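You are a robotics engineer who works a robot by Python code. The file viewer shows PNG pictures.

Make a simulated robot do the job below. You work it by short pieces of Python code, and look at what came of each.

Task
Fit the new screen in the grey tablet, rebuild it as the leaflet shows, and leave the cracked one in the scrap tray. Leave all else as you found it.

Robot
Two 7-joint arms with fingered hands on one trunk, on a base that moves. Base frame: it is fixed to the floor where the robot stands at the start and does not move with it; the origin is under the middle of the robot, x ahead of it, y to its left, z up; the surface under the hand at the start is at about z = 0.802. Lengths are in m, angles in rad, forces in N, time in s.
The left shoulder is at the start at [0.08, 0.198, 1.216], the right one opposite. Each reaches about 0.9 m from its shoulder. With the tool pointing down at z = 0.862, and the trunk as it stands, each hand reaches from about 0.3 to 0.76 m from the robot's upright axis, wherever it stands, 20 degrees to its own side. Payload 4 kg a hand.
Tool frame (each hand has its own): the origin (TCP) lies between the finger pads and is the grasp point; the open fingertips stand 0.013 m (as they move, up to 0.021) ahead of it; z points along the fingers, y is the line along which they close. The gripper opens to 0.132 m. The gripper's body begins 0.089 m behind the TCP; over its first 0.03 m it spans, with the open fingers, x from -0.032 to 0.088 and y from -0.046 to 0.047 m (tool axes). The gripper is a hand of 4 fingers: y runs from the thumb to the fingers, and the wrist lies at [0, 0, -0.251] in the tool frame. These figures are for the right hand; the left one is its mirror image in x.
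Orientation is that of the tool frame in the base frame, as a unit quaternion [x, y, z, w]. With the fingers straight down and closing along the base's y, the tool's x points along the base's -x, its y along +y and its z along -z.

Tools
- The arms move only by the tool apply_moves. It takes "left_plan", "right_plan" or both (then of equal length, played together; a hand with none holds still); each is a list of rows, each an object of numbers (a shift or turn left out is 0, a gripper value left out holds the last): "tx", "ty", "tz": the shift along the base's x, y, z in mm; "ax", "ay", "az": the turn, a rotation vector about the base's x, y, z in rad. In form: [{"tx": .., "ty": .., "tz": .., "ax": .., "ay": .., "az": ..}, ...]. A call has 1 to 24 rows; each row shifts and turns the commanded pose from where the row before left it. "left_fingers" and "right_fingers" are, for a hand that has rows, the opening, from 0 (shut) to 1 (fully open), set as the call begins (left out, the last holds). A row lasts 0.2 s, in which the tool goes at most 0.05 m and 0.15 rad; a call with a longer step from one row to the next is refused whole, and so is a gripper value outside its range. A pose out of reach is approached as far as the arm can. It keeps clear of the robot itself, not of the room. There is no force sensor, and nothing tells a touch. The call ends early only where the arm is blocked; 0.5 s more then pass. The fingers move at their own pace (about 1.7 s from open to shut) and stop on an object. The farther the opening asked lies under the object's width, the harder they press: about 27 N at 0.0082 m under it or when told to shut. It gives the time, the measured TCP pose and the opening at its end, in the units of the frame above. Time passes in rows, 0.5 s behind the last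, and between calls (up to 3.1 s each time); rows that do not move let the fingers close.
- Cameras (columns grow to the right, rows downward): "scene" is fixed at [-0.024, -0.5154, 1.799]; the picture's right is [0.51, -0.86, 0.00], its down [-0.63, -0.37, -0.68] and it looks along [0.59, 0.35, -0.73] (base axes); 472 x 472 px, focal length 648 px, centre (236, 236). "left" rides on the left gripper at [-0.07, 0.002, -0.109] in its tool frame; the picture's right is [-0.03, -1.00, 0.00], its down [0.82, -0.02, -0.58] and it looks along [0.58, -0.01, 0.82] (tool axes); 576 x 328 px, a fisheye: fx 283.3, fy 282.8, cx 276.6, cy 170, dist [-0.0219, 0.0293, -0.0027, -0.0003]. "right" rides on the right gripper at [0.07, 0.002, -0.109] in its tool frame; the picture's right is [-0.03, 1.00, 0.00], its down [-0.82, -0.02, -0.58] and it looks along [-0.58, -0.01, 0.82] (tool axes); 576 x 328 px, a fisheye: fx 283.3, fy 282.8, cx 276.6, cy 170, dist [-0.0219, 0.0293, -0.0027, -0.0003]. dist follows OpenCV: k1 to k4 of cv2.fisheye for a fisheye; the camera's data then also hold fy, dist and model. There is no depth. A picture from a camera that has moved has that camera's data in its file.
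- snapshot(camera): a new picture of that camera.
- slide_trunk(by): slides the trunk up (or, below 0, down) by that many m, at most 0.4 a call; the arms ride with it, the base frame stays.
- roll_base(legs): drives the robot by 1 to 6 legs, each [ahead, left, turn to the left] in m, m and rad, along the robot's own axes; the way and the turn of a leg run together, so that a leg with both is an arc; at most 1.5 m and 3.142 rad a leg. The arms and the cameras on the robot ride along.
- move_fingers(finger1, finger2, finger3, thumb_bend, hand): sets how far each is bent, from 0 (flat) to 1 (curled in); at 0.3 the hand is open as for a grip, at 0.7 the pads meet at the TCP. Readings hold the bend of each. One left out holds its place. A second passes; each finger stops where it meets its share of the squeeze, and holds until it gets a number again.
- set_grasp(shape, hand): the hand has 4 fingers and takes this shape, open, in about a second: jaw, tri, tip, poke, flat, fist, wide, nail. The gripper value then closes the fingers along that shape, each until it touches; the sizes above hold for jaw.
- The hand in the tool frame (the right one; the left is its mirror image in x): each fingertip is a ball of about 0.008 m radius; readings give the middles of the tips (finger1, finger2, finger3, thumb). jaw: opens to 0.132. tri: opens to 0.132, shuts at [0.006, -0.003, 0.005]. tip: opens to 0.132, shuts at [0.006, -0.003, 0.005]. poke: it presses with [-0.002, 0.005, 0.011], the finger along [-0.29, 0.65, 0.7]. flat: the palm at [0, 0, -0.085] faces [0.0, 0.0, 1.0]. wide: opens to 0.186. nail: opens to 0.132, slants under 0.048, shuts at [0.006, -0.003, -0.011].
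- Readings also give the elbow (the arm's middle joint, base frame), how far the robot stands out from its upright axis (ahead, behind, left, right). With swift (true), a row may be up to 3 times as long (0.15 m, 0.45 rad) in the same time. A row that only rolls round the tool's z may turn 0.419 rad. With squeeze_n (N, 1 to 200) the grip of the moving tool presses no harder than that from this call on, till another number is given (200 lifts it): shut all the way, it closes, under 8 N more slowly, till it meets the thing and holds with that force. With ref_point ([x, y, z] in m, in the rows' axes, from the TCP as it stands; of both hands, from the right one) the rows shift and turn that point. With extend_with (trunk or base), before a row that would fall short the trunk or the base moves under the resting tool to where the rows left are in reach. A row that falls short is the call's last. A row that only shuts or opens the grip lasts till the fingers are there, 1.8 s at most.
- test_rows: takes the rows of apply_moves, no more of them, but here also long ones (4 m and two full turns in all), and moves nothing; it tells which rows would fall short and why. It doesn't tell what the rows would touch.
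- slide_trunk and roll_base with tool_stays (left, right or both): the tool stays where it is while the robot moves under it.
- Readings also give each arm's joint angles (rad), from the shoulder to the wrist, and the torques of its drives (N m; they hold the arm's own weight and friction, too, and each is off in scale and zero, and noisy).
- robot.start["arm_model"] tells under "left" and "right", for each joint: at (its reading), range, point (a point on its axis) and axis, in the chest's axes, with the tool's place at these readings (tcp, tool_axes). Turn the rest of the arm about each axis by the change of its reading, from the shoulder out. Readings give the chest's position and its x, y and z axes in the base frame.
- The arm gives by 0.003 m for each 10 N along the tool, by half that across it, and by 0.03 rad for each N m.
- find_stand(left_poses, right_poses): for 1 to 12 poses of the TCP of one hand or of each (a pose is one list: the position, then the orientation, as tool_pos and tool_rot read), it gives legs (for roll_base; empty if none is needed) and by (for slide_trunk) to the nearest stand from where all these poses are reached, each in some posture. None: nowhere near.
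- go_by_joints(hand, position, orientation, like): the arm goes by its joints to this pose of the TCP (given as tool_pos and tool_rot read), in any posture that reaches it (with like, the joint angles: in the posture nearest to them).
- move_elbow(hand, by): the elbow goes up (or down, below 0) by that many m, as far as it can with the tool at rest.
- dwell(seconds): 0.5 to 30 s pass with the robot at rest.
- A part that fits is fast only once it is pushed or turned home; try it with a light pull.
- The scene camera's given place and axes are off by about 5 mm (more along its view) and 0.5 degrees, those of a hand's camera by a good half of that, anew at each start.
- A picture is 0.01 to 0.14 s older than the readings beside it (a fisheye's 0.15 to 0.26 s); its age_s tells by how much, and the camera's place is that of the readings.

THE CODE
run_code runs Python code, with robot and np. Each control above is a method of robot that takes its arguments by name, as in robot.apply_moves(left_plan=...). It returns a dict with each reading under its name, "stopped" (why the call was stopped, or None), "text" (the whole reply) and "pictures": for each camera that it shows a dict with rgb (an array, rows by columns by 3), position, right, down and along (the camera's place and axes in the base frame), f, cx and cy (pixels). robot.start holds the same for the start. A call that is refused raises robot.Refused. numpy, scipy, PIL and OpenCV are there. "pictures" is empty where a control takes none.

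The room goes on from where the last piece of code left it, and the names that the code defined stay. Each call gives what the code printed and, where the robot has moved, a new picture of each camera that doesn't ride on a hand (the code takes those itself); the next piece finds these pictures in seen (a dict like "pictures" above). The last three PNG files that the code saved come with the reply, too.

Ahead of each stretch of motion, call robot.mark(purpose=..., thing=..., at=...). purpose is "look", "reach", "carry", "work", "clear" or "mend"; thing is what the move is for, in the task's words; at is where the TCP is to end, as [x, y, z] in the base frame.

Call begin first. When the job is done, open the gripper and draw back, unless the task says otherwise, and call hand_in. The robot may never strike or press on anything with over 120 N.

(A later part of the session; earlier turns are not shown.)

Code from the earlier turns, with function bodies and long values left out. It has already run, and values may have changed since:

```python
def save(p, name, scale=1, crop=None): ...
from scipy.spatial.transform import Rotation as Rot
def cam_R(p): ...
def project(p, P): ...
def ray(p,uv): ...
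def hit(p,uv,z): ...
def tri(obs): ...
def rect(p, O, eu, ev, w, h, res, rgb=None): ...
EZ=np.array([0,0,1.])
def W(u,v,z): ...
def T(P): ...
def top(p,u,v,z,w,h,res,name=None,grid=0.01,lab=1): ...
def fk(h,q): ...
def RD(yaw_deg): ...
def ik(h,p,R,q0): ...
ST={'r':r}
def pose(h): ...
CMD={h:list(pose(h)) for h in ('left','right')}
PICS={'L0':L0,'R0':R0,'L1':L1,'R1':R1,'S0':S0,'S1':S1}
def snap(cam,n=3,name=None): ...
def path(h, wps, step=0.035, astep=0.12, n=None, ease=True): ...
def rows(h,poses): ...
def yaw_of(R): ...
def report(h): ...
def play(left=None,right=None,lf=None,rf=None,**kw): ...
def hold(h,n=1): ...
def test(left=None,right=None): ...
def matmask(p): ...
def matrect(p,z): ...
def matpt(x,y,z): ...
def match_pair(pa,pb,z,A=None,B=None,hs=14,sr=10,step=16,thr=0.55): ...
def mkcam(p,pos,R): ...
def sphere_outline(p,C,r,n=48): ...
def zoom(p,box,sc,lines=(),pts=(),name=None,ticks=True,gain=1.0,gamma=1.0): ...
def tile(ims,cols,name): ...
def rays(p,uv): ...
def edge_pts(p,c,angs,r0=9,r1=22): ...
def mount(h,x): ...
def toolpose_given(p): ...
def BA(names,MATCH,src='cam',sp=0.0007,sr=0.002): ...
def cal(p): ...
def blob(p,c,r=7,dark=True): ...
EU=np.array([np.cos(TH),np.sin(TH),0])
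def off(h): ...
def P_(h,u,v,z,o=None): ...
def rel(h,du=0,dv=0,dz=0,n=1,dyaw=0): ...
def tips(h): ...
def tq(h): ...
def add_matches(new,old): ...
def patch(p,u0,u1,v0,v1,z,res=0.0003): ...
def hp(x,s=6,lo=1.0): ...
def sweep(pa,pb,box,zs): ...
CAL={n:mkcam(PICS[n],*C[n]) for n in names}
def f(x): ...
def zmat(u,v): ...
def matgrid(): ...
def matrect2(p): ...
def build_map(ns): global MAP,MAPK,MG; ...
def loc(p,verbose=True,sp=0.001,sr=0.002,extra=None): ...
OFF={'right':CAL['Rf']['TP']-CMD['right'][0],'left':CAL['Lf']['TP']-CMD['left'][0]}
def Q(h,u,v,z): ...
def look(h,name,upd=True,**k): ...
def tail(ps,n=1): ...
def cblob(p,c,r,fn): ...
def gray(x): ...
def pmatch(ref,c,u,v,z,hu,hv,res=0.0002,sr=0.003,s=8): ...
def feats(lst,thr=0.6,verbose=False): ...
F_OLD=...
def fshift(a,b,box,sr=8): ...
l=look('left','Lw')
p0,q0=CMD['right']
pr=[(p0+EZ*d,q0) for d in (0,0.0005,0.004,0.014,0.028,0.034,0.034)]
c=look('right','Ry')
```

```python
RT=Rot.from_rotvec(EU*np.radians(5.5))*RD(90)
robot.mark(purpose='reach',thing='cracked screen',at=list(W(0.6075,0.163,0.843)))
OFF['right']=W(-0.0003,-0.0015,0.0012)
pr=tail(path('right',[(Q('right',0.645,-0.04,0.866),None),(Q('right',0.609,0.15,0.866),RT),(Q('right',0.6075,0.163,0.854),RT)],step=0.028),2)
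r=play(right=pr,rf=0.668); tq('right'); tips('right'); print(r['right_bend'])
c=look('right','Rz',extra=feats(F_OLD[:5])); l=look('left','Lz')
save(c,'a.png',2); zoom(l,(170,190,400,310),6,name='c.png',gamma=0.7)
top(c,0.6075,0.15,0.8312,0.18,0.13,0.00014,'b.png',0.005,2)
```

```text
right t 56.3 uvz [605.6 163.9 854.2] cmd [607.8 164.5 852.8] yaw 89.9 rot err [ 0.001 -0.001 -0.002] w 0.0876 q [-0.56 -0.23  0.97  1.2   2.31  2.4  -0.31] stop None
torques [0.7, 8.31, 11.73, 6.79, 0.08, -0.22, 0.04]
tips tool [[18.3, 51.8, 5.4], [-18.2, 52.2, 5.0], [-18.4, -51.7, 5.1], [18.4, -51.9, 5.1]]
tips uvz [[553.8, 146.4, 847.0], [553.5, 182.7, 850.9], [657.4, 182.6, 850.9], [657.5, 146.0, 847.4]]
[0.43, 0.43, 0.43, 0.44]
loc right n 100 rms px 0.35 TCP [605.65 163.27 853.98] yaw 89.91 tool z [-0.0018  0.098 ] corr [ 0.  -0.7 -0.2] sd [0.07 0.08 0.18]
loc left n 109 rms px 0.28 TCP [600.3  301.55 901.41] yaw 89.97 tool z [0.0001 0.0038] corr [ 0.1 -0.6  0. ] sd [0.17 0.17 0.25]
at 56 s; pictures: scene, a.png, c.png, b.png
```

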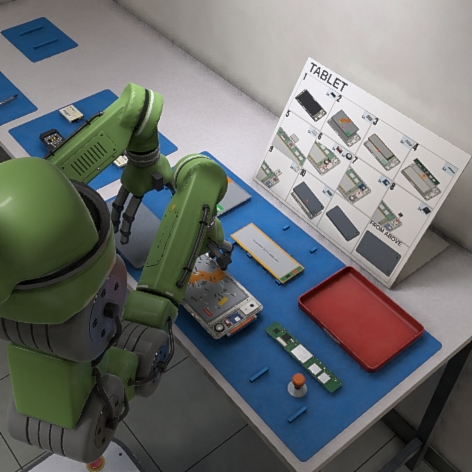

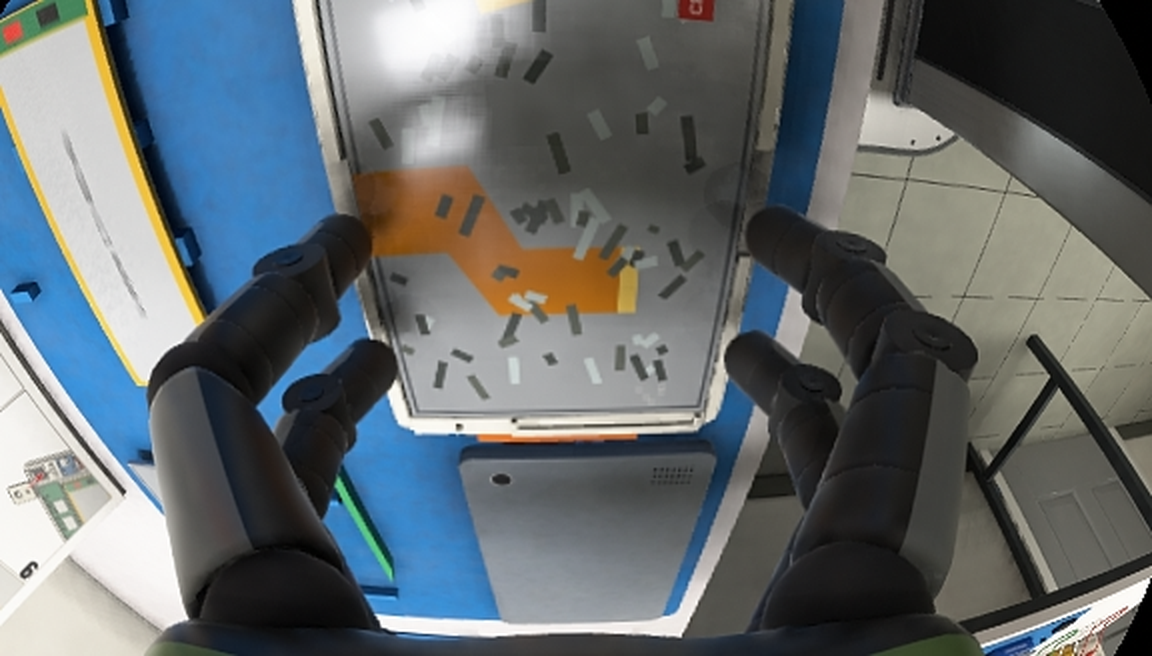

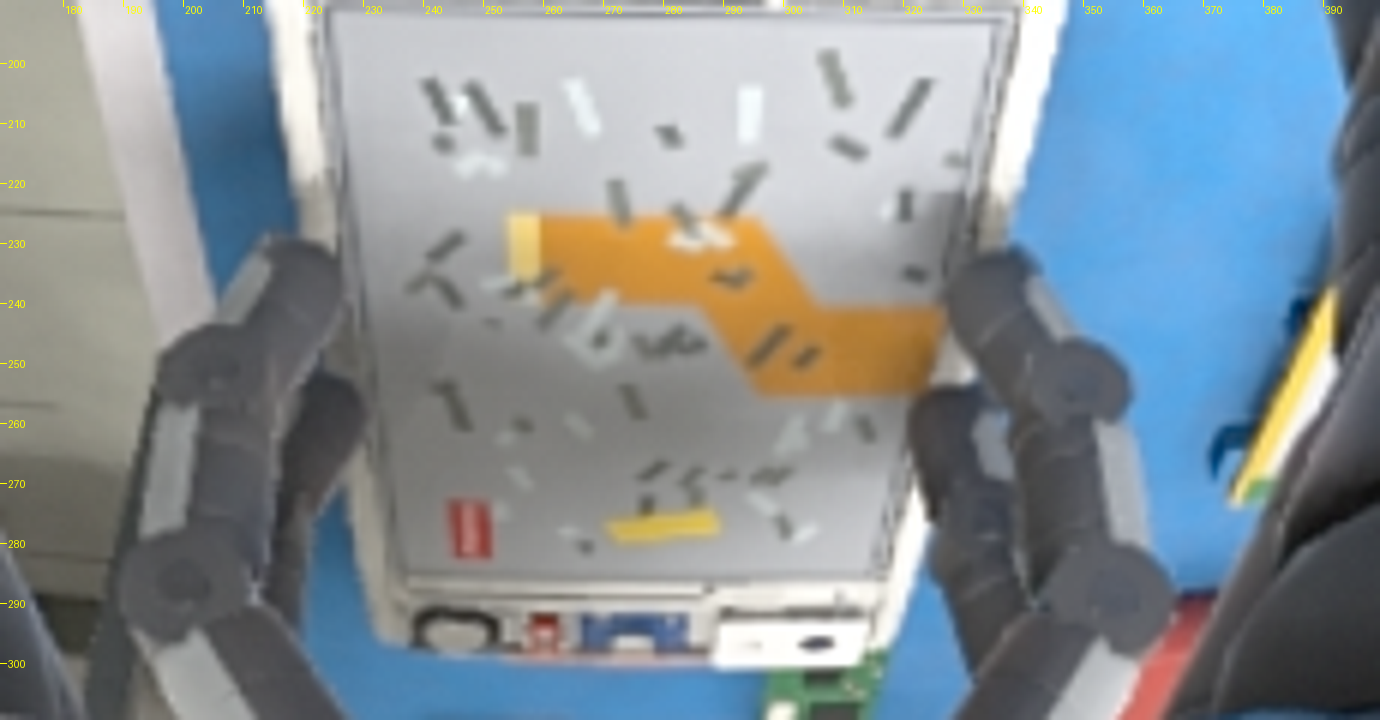

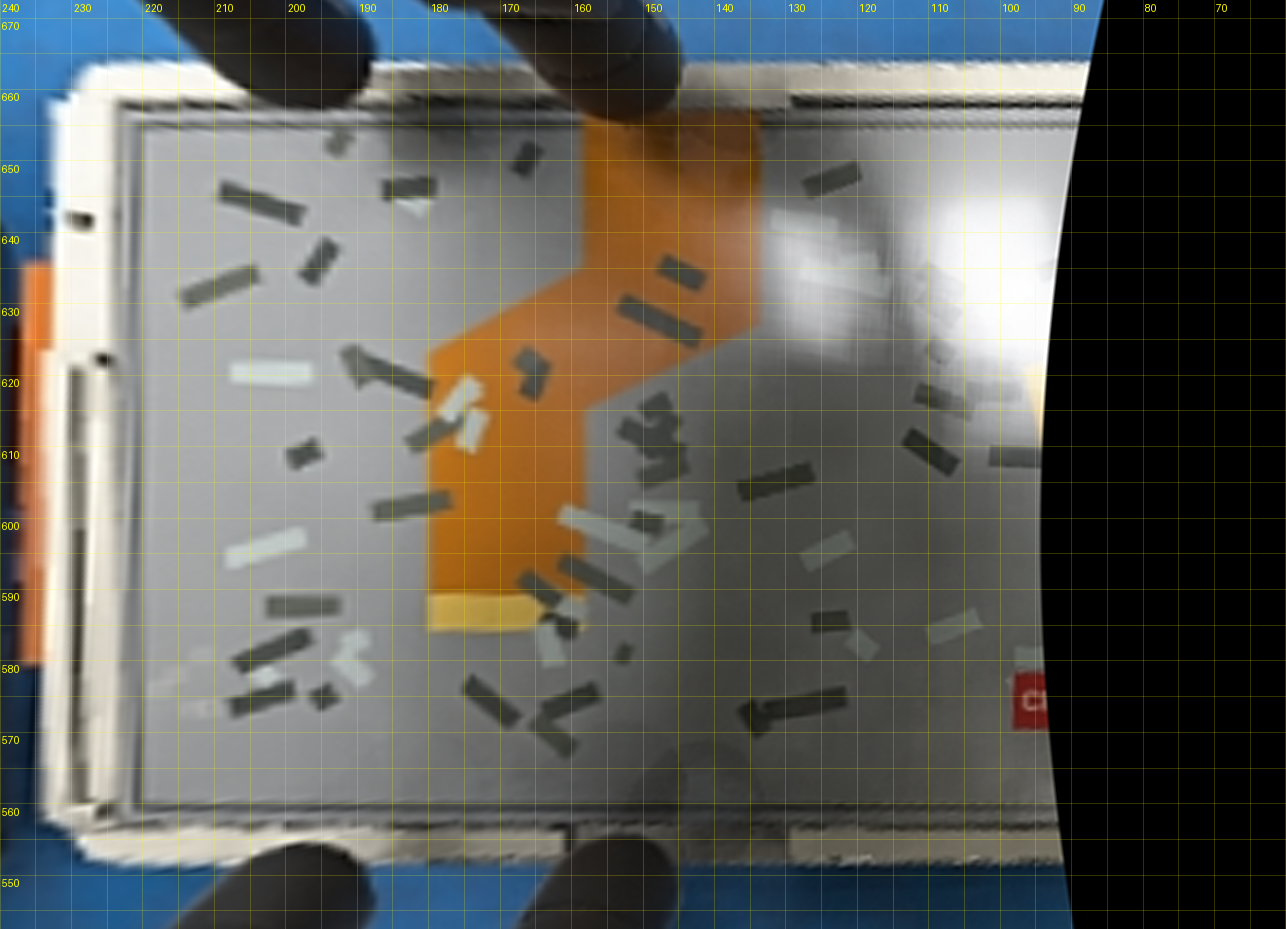

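```python
F_OLD2=[('Rz',u,v,0.8312,0.009,0.009) for u,v in((0.615,0.105),(0.607,0.132),(0.585,0.122),(0.574,0.13),(0.578,0.202),(0.596,0.203),(0.64,0.2),(0.612,0.178),(0.632,0.147),(0.607,0.15),(0.573,0.167),(0.645,0.126))]
pr=tail(path('right',[(Q('right',0.6072,0.1630,0.850),None),(Q('right',0.6072,0.1630,0.8444),None)],n=4),1)
r=play(right=pr); tq('right'); tips('right')
c=look('right','RA',upd=False,extra=feats(F_OLD2)); l=snap('left',name='LA')
tile([zoom(c,b,9,gamma=0.55) for b in ((135,75,225,165),(340,75,430,165))],2,'a.png'); zoom(l,(170,190,400,310),6,name='c.png',gamma=0.7)
```

```text
right t 57.4 uvz [609.4 163.3 845.7] cmd [609.3 164.2 843.2] yaw 90.0 rot err [ 0.001  0.003 -0.   ] w 0.0876 q [-0.55 -0.21  0.93  1.19  2.34  2.37 -0.29] stop None
torques [0.47, 8.57, 11.24, 6.12, -0.21, -0.18, -0.01]
tips tool [[18.3, 51.8, 5.4], [-18.2, 52.2, 5.0], [-18.4, -51.7, 5.1], [18.4, -51.9, 5.1]]
tips uvz [[557.6, 145.7, 838.7], [557.2, 181.9, 842.7], [661.1, 182.1, 842.2], [661.3, 145.5, 838.7]]
loc right n 111 rms px 0.32 TCP [608.59 163.4  845.64] yaw 89.97 tool z [-0.0025  0.0984] corr [-0.8  0.1 -0.1] sd [0.04 0.06 0.1 ]
at 57 s; pictures: scene, a.png, c.png
```

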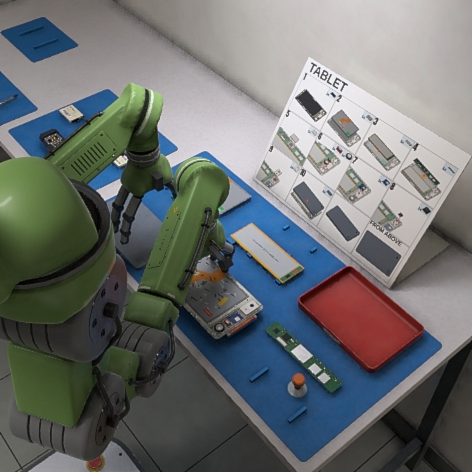

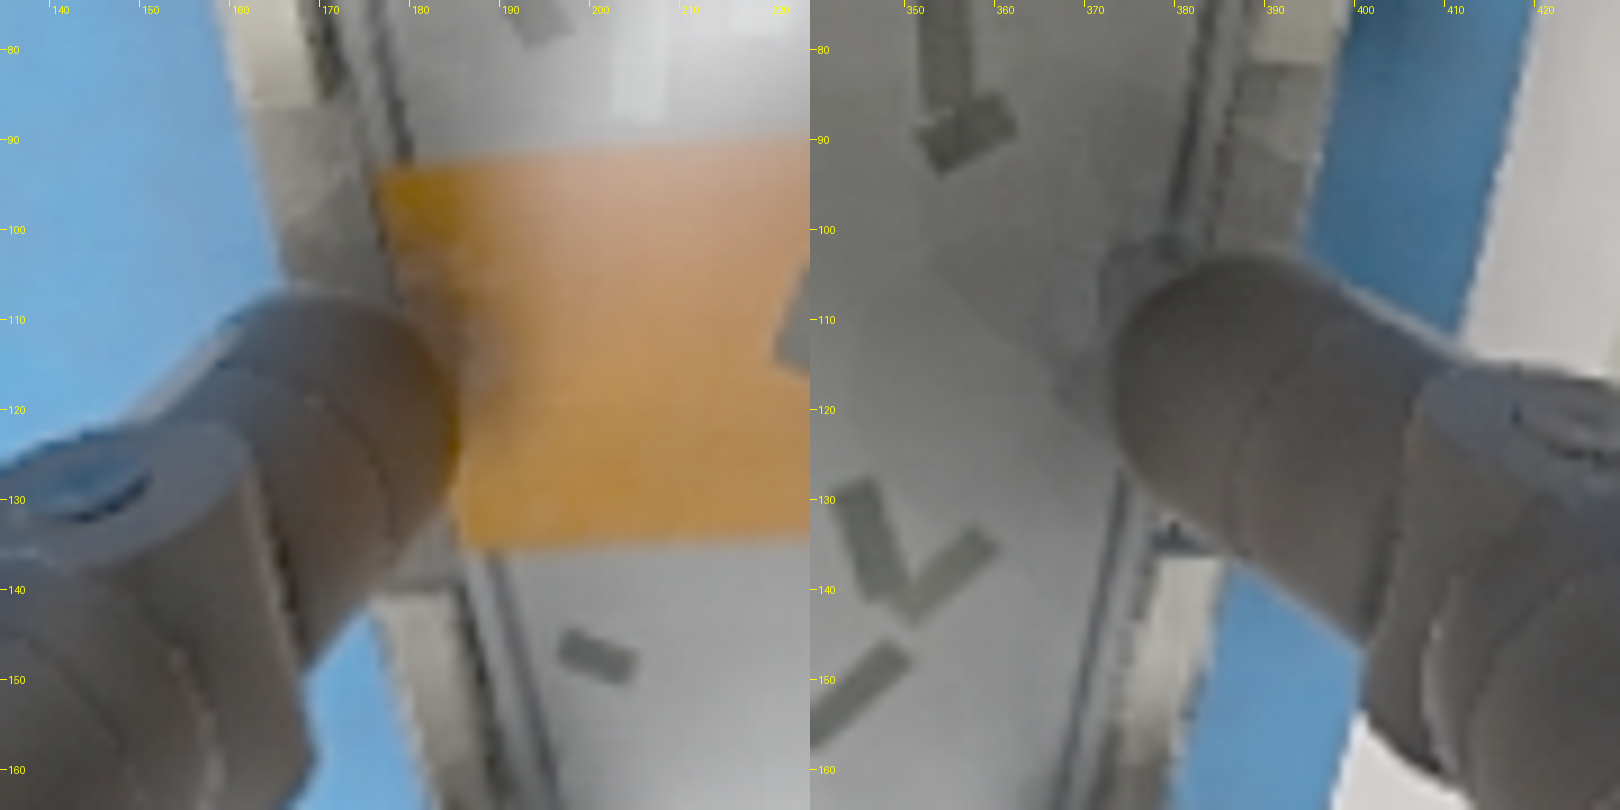

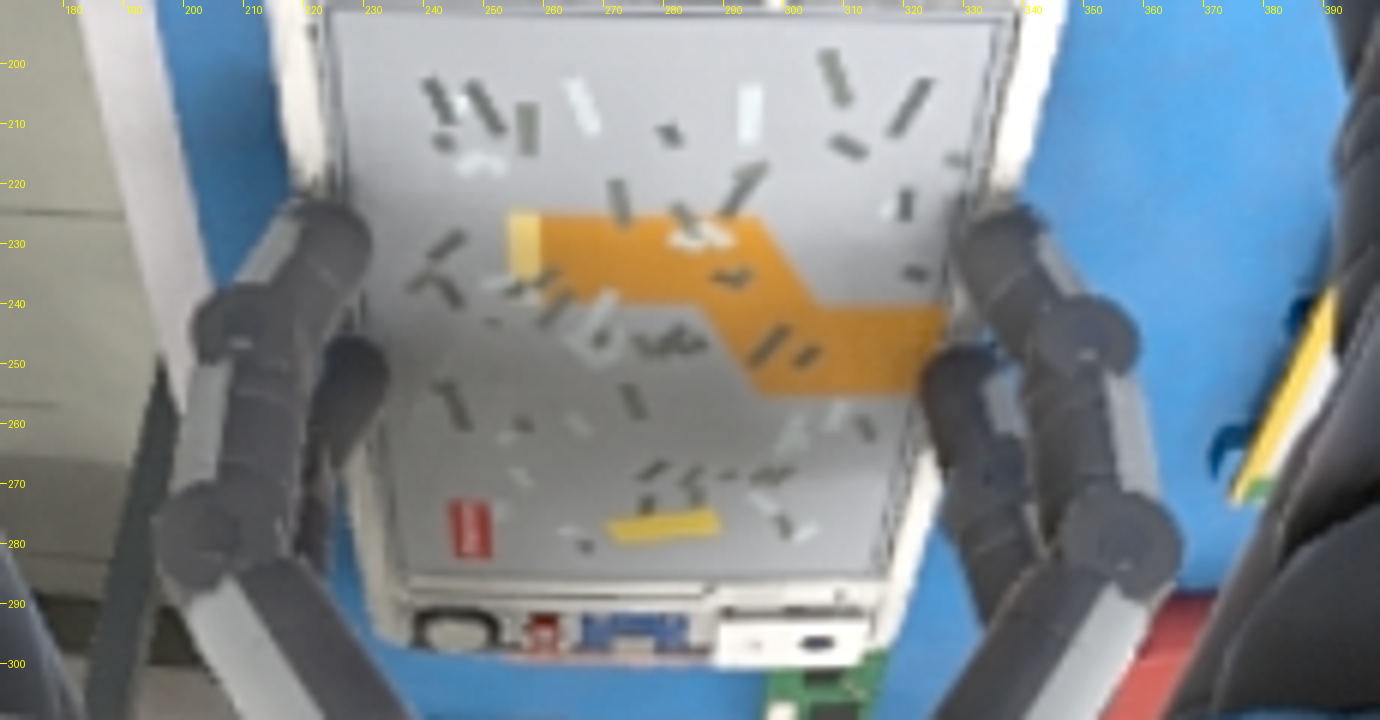

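```python
r=play(right=tail(rel('right',du=-0.0016,dz=-0.0009,n=1),1)); tq('right')
c=look('right','RB',upd=False,extra=feats(F_OLD2))
r=play(right=hold('right',4),rf=0.0,squeeze_n=15); tips('right'); tq('right'); print(r['right_bend'])
c2=look('right','RC',upd=False,extra=feats(F_OLD2)); l=snap('left',name='LC')
tile([zoom(x,(130,60,440,260),3,gamma=0.55) for x in (c,c2)],2,'a.png'); zoom(l,(170,190,400,310),6,name='c.png',gamma=0.7)
```

```text
right t 57.9 uvz [607.4 165.  844.9] cmd [607.7 164.2 842.3] yaw 89.9 rot err [ 0.     0.002 -0.002] w 0.0873 q [-0.56 -0.22  0.93  1.2   2.34  2.37 -0.28] stop None
torques [0.32, 6.85, 11.01, 5.66, -0.01, 0.12, 0.03]
loc right n 111 rms px 0.35 TCP [608.37 163.35 844.88] yaw 89.92 tool z [-0.0028  0.0976] corr [ 1.  -1.7 -0. ] sd [0.04 0.06 0.1 ]
right t 59.2 uvz [607.6 163.2 844.9] cmd [607.7 164.2 842.3] yaw 89.9 rot err [ 0.     0.002 -0.002] w 0.0694 q [-0.56 -0.22  0.94  1.2   2.34  2.37 -0.29] stop None
tips tool [[18.2, 47.6, 5.8], [-17.7, 34.5, -7.9], [-18.1, -33.7, -7.7], [17.5, -47.4, 5.0]]
tips uvz [[560.0, 145.7, 837.5], [573.2, 180.1, 854.5], [641.4, 180.4, 854.2], [655.0, 146.2, 838.2]]
torques [1.03, 7.8, 10.88, 5.49, -0.27, -0.33, 0.02]
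[0.46, 0.57, 0.57, 0.47]
loc right n 107 rms px 0.41 TCP [606.33 163.1  844.98] yaw 89.89 tool z [-0.001   0.0964] corr [-1.3 -0.1  0.1] sd [0.04 0.06 0.11]
at 59 s; pictures: scene, a.png, c.png
```

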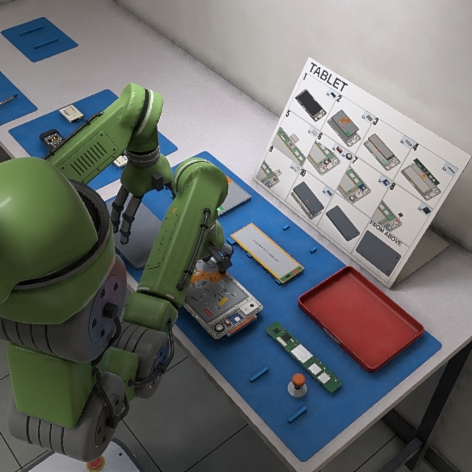

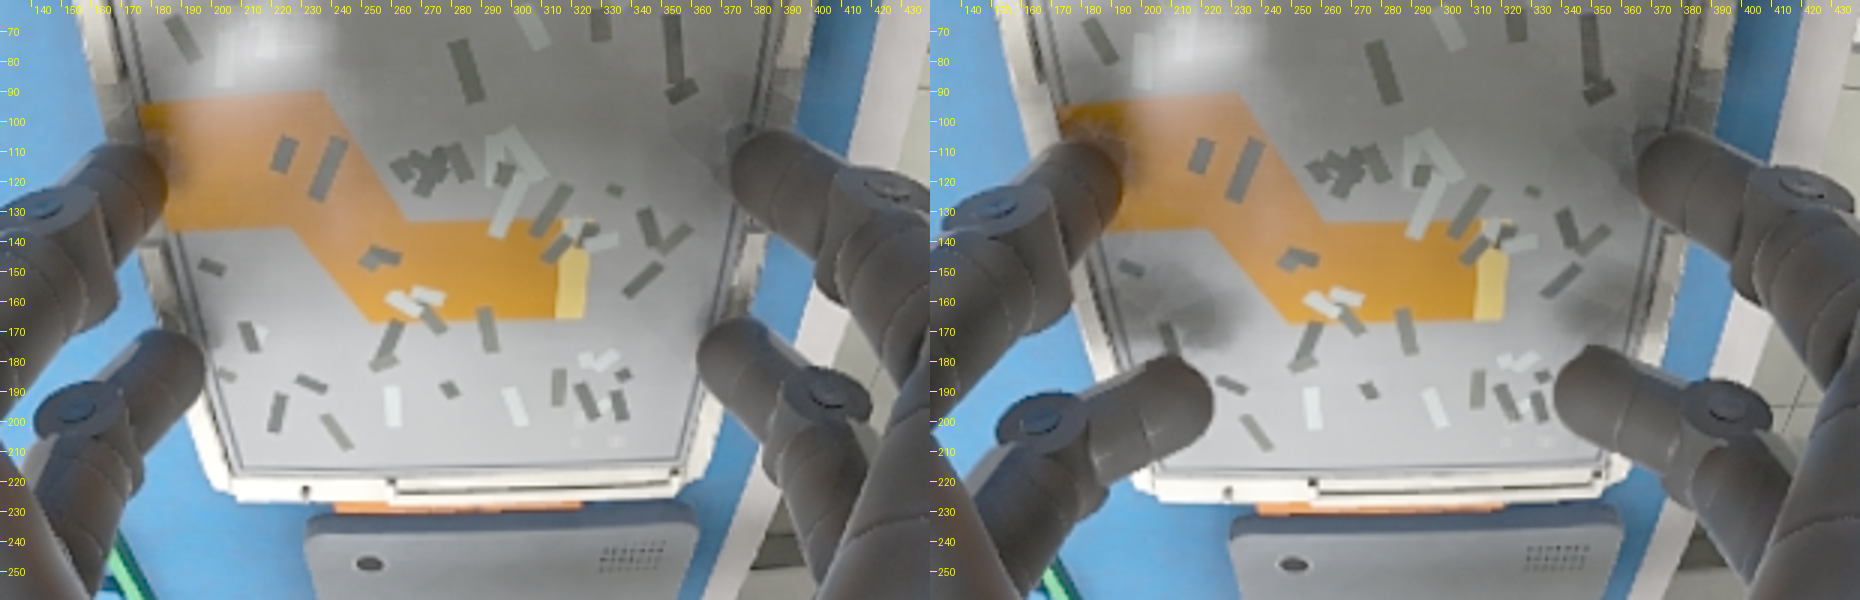

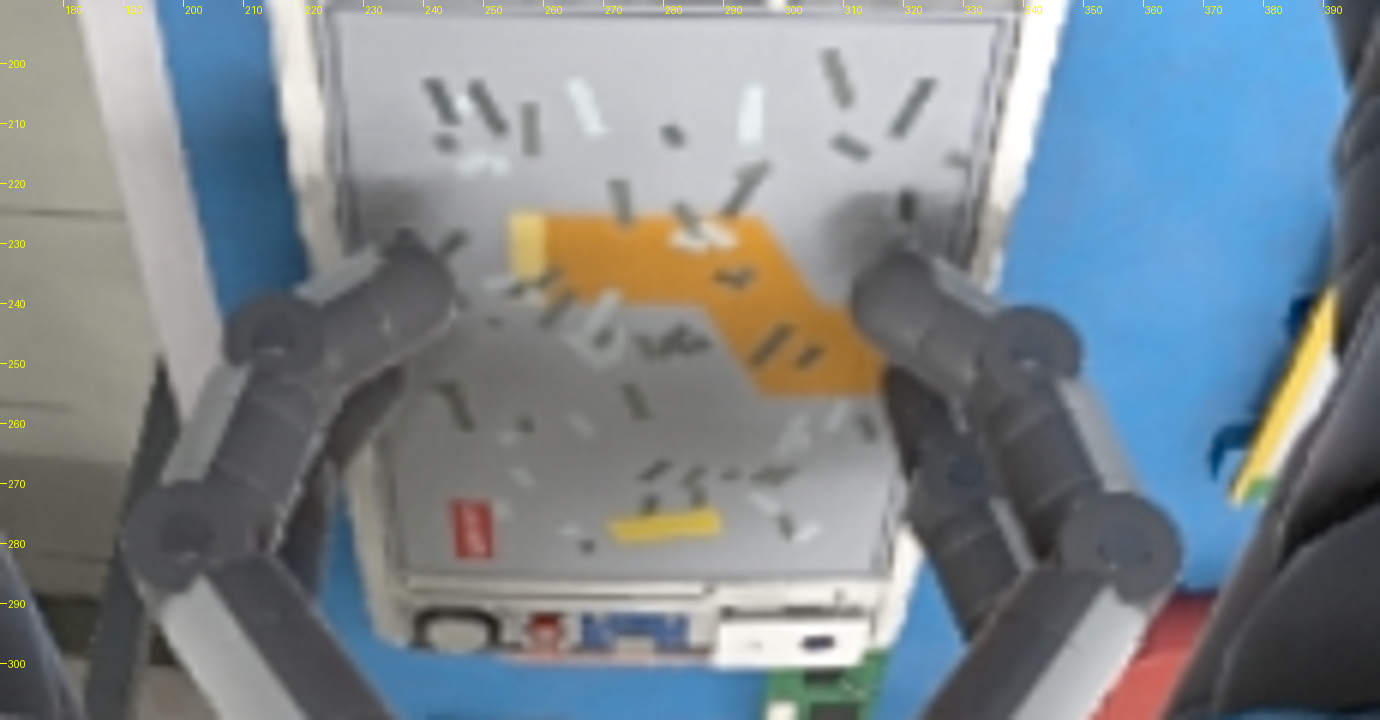

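```python
robot.mark(purpose='work',thing='cracked screen',at=list(W(0.607,0.163,0.853)))
r=play(right=tail(rel('right',dz=0.009,n=5),1)); tips('right'); tq('right'); print(r['right_bend'])
c3=look('right','RD',upd=False); l=snap('left',name='LD')
tile([zoom(x,(130,0,440,260),3,gamma=0.55) for x in (c2,c3)],2,'a.png'); zoom(l,(170,170,400,310),6,name='c.png',gamma=0.7)
```

```text
right t 60.9 uvz [607.7 164.2 851.6] cmd [607.7 164.2 851.3] yaw 89.9 rot err [ 0.001 -0.001 -0.002] w 0.0745 q [-0.56 -0.22  0.96  1.2   2.32  2.4  -0.3 ] stop None
tips tool [[17.2, 47.3, 5.6], [-17.4, 8.2, -10.5], [-18.2, -9.0, -11.0], [17.4, -65.9, 4.9]]
tips uvz [[560.3, 147.7, 844.3], [599.5, 180.5, 863.7], [616.7, 181.2, 864.3], [673.5, 147.2, 845.1]]
torques [0.5, 8.33, 12.18, 6.46, -0.02, -0.17, 0.04]
[0.46, 0.74, 0.74, 0.33]
loc right n 99 rms px 0.29 TCP [606.43 163.21 852.16] yaw 89.86 tool z [-0.0016  0.0969] corr [-1.2 -1.   0.6] sd [0.13 0.13 0.26]
at 63 s; pictures: scene, a.png, c.png
```

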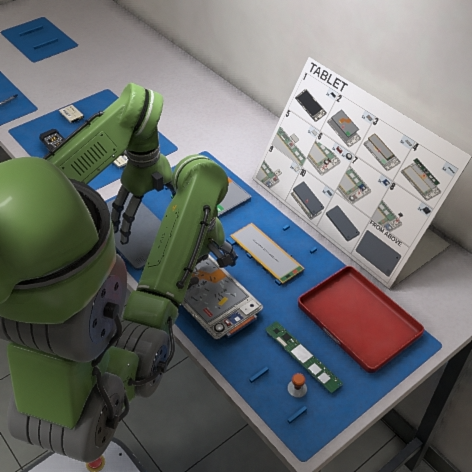

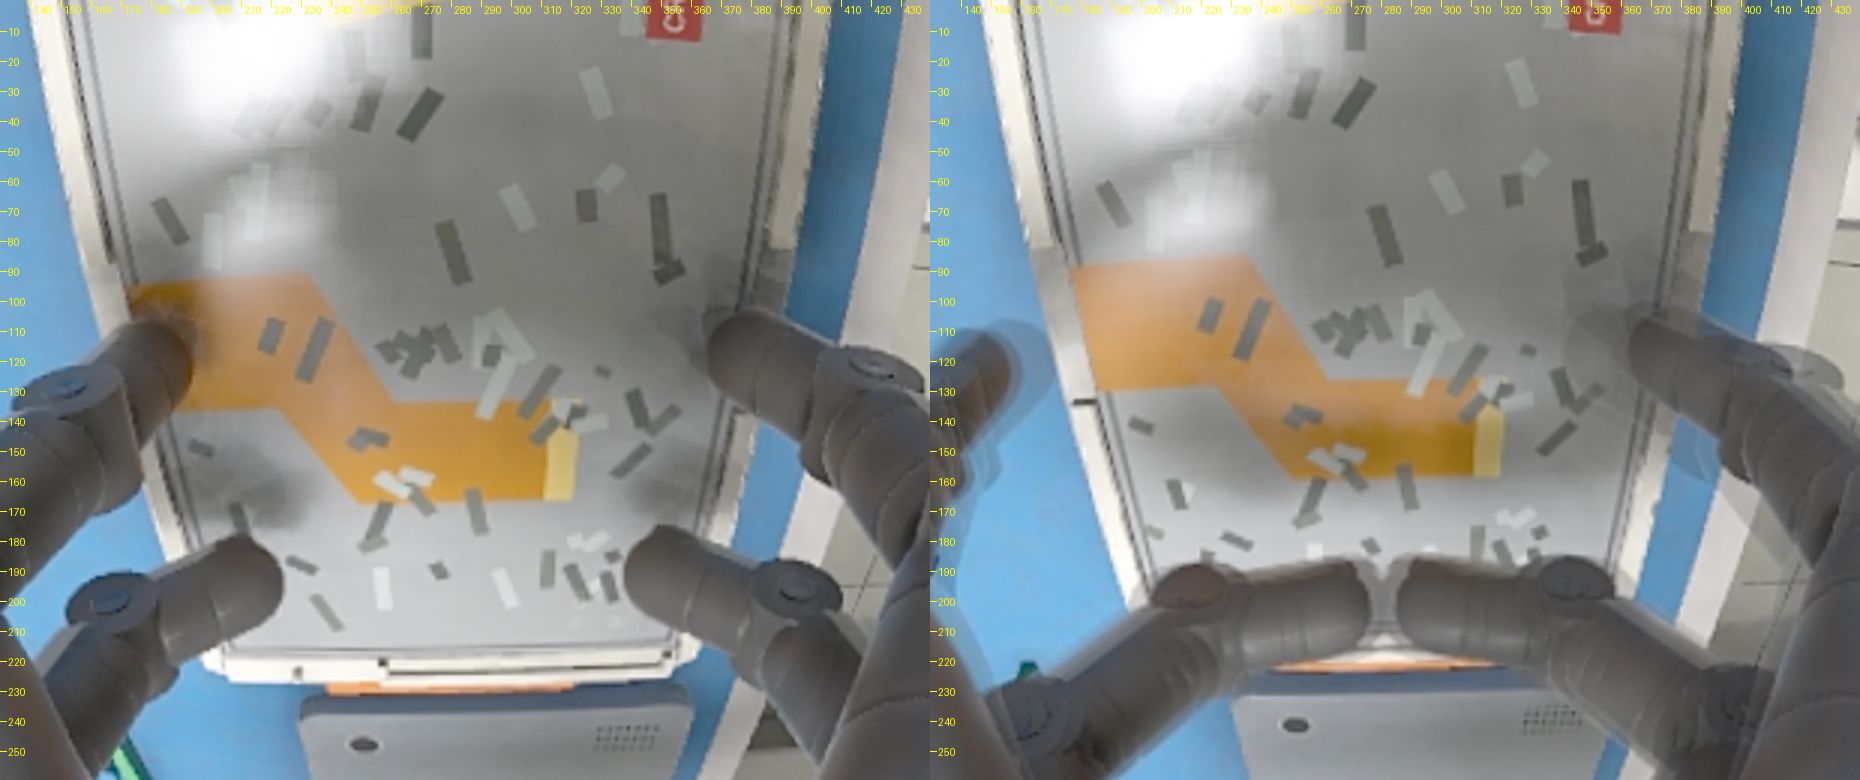

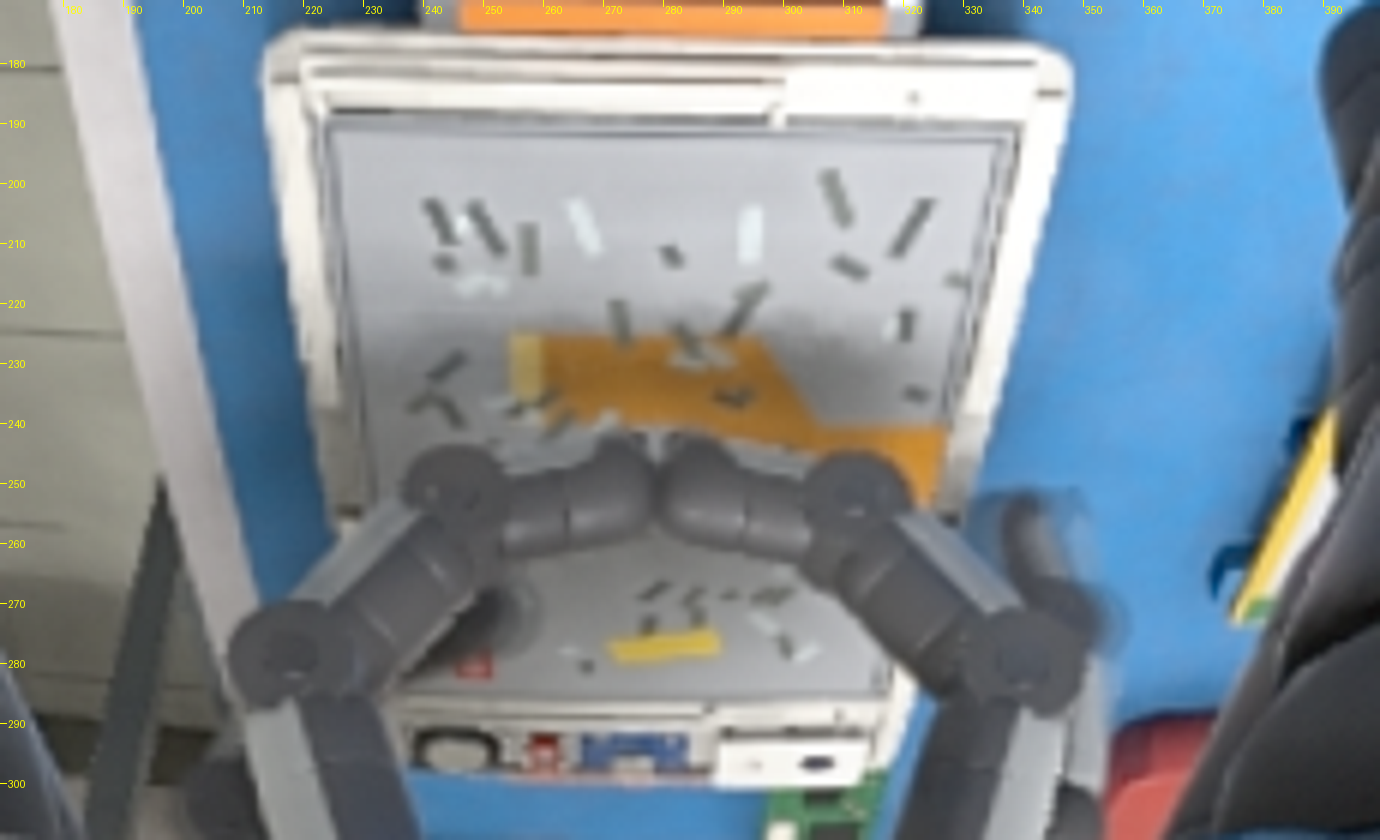

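```python
for n in ('Lw','LA','LC','LD'):
    print(n,'screen',[fshift(PICS['Lz'],PICS[n],b,4) for b in ((236,198,272,220),(276,196,326,218))],'frame',[fshift(PICS['Lz'],PICS[n],b,4) for b in ((236,286,316,300),(208,170,240,188),(310,170,352,188))])
l=snap('left',1,name='LE'); c=snap('right',1,name='RE')
print('LE',[fshift(PICS['Lz'],PICS['LE'],b,4) for b in ((236,198,272,220),(276,196,326,218))],[fshift(PICS['Lz'],PICS['LE'],b,4) for b in ((236,286,316,300),(208,170,240,188),(310,170,352,188))])
save(c,'a.png',2)
# side views of the rim and notch from the pictures taken over the battery rests
tile([zoom(PICS[n],(450,60,576,200),7,gamma=0.9) for n in ('Rm','Rn')],2,'b.png')
tile([top(CAL[n],0.655,0.146,0.8312,0.08,0.04,0.00007,None,0.005,1) for n in ('Rm','Rn')],1,'c.png')
```

```text
Lw screen [(-0.07, -0.24, 0.96), (-0.15, -0.39, 0.96)] frame [(-0.05, -0.03, 0.87), (-0.15, -0.44, 0.96), (0.07, -0.47, 0.94)]
LA screen [(0.1, -0.12, 0.99), (0.05, -0.06, 1.0)] frame [(0.04, -0.03, 0.99), (-0.01, -0.16, 0.99), (0.06, -0.03, 0.99)]
LC screen [(0.47, -0.37, 0.93), (0.38, -0.0, 0.96)] frame [(0.08, -0.04, 0.99), (0.04, -0.16, 0.99), (0.1, -0.01, 0.99)]
LD screen [(0.25, -0.17, 0.95), (0.22, 0.01, 0.97)] frame [(0.02, -0.01, 0.99), (-0.02, -0.14, 1.0), (0.06, -0.0, 0.99)]
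LE [(0.25, -0.17, 0.94), (0.23, 0.02, 0.97)] [(0.05, -0.01, 0.95), (-0.01, -0.13, 1.0), (0.04, 0.01, 0.99)]
at 65 s; pictures: a.png, b.png, c.png
```

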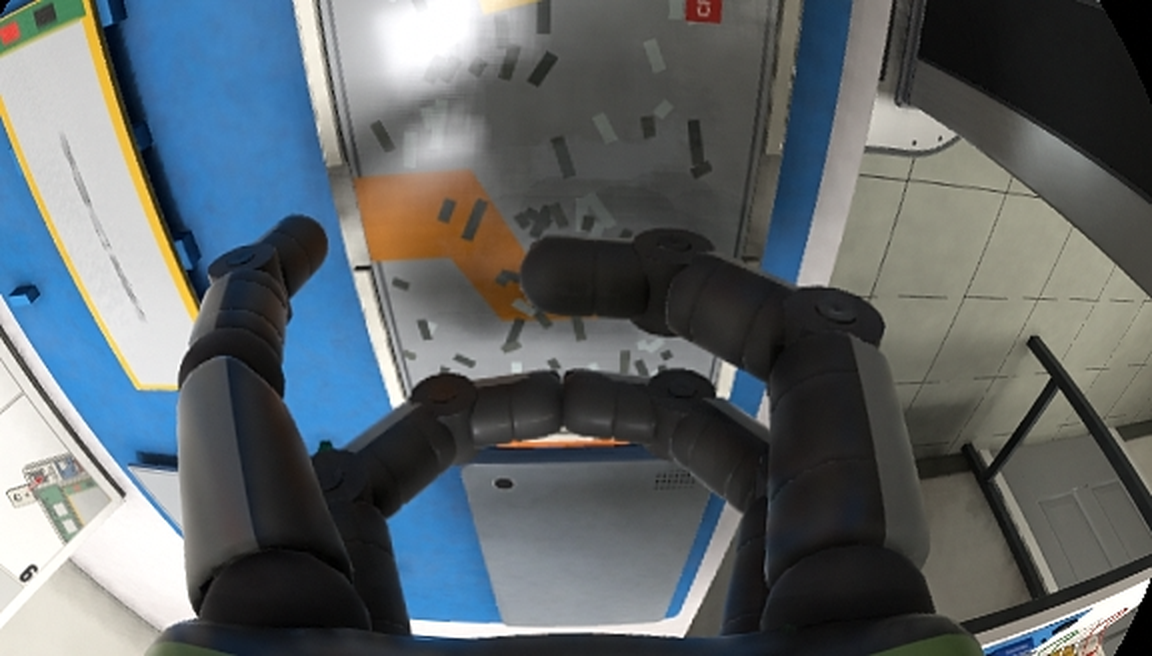

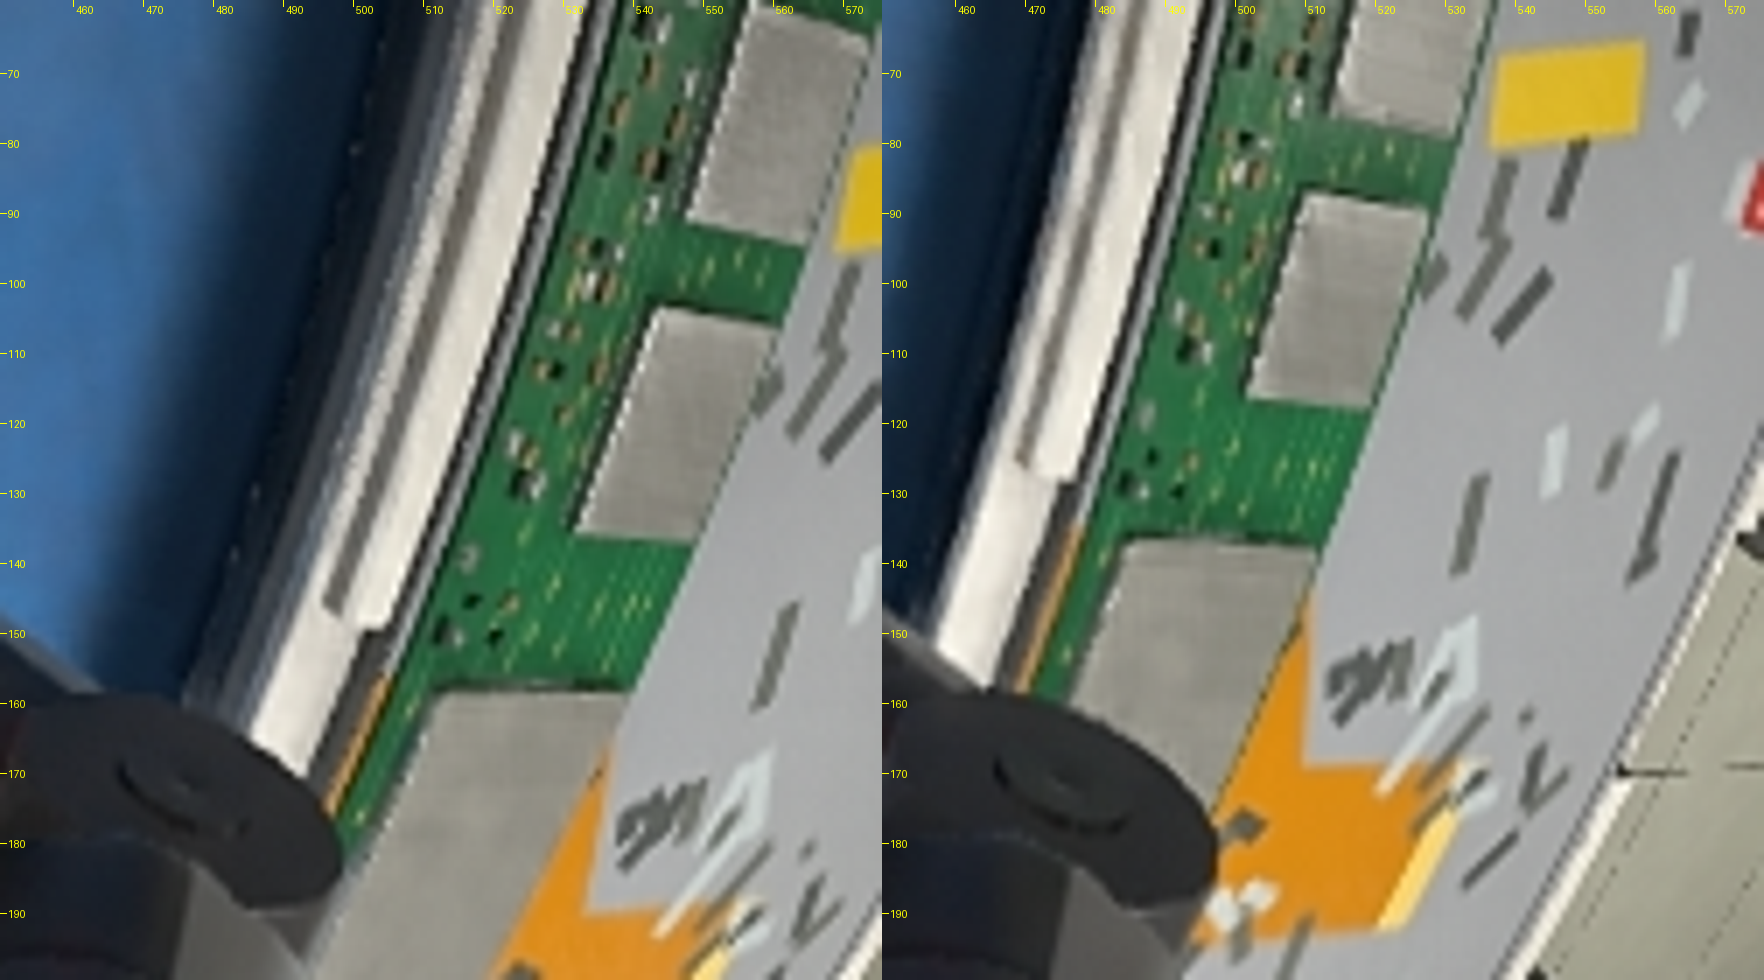

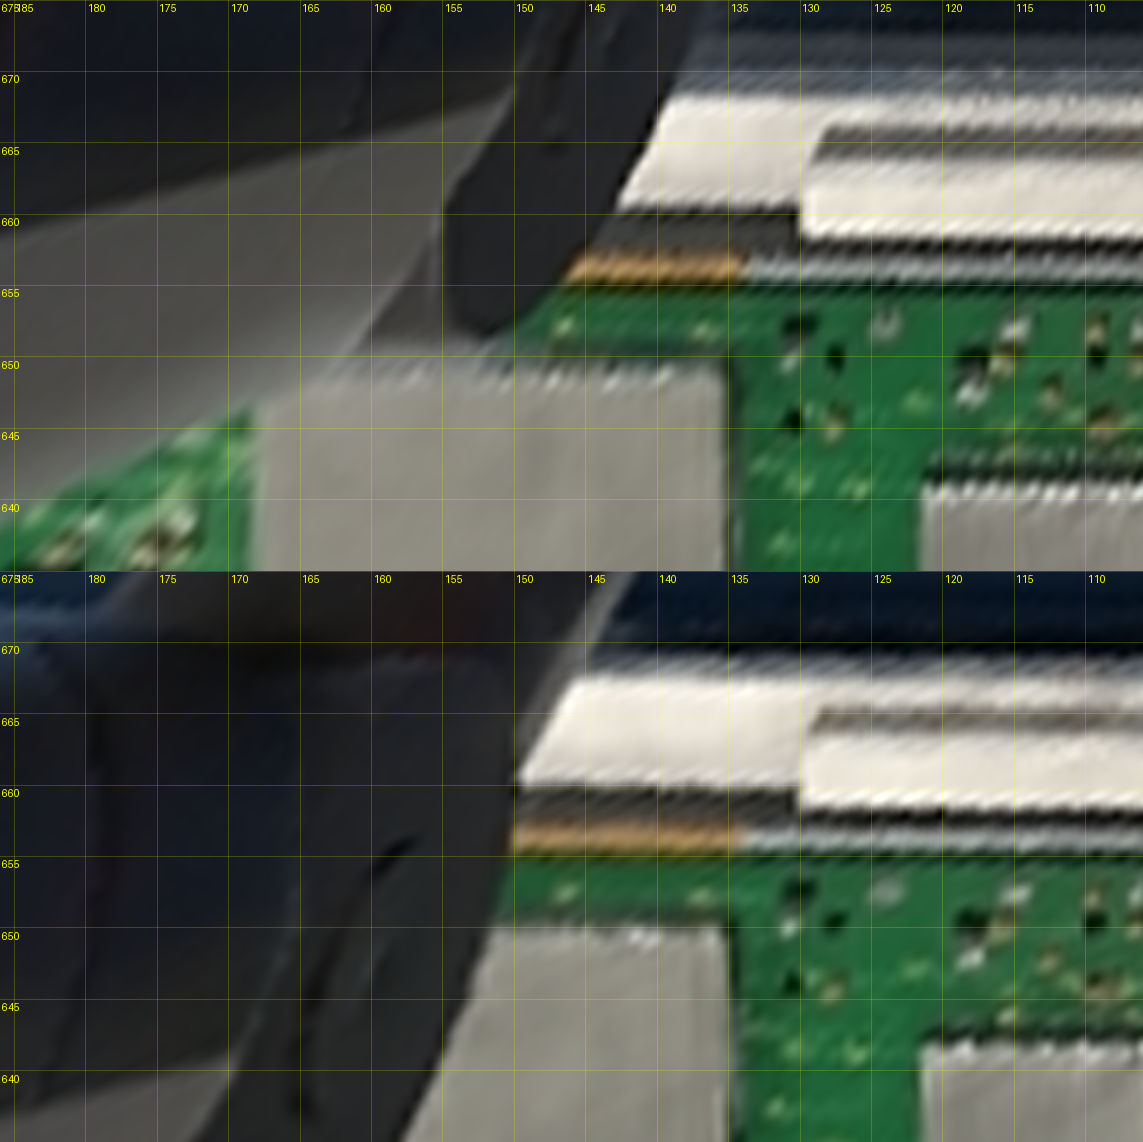

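```python
robot.mark(purpose='mend',thing='cracked screen',at=list(W(0.6074,0.164,0.8442)))
OFF['right']=W(-0.0007,-0.001,0.001)
pr=tail(path('right',[(Q('right',0.6074,0.164,0.858),RD(89.95))],n=3),4)
r=play(right=pr,rf=0.668,squeeze_n=30); tips('right'); print(r['right_bend'])
r=robot.move_fingers(finger1=0.435,finger2=0.3,finger3=0.3,thumb_bend=0.435,hand='right'); ST['r']=r; report('right'); tips('right'); print(r['right_bend'],r['right_shape'])
c=look('right','RF',extra=feats(F_OLD2)); l=snap('left',name='LF')
save(c,'a.png',2); zoom(l,(170,190,400,310),6,name='c.png',gamma=0.7)
```

```text
right t 67.1 uvz [610.1 164.5 857.8] cmd [608.1 165.  857. ] yaw 89.9 rot err [ 0.002  0.003 -0.001] w 0.0873 q [-0.6  -0.18  1.01  1.09  2.18  2.48 -0.34] stop None
tips tool [[18.1, 51.7, 4.4], [-18.2, 52.2, 5.4], [-17.8, -51.6, 4.6], [19.1, -51.8, 5.5]]
tips uvz [[558.4, 146.5, 853.5], [557.9, 182.8, 852.6], [661.7, 182.2, 853.1], [661.9, 145.3, 852.1]]
[0.43, 0.43, 0.43, 0.44]
right t 68.4 uvz [610.  164.4 857.7] cmd [608.1 165.  857. ] yaw 89.9 rot err [ 0.002  0.003 -0.001] w 0.0892 q [-0.6  -0.18  1.01  1.09  2.18  2.48 -0.34] stop None
tips tool [[18.1, 51.7, 4.4], [-17.9, 70.4, 5.7], [-18.6, -68.8, 6.6], [19.1, -51.8, 5.5]]
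tips uvz [[558.3, 146.4, 853.4], [539.7, 182.5, 852.3], [678.8, 182.9, 850.9], [661.8, 145.3, 852.0]]
[0.43, 0.32, 0.33, 0.41] fingers
loc right n 116 rms px 0.30 TCP [608.27 163.6  857.22] yaw 89.89 tool z [-0.0045  0.0033] corr [-1.8 -0.8 -0.5] sd [0.04 0.06 0.13]
at 68 s; pictures: scene, a.png, c.png
```

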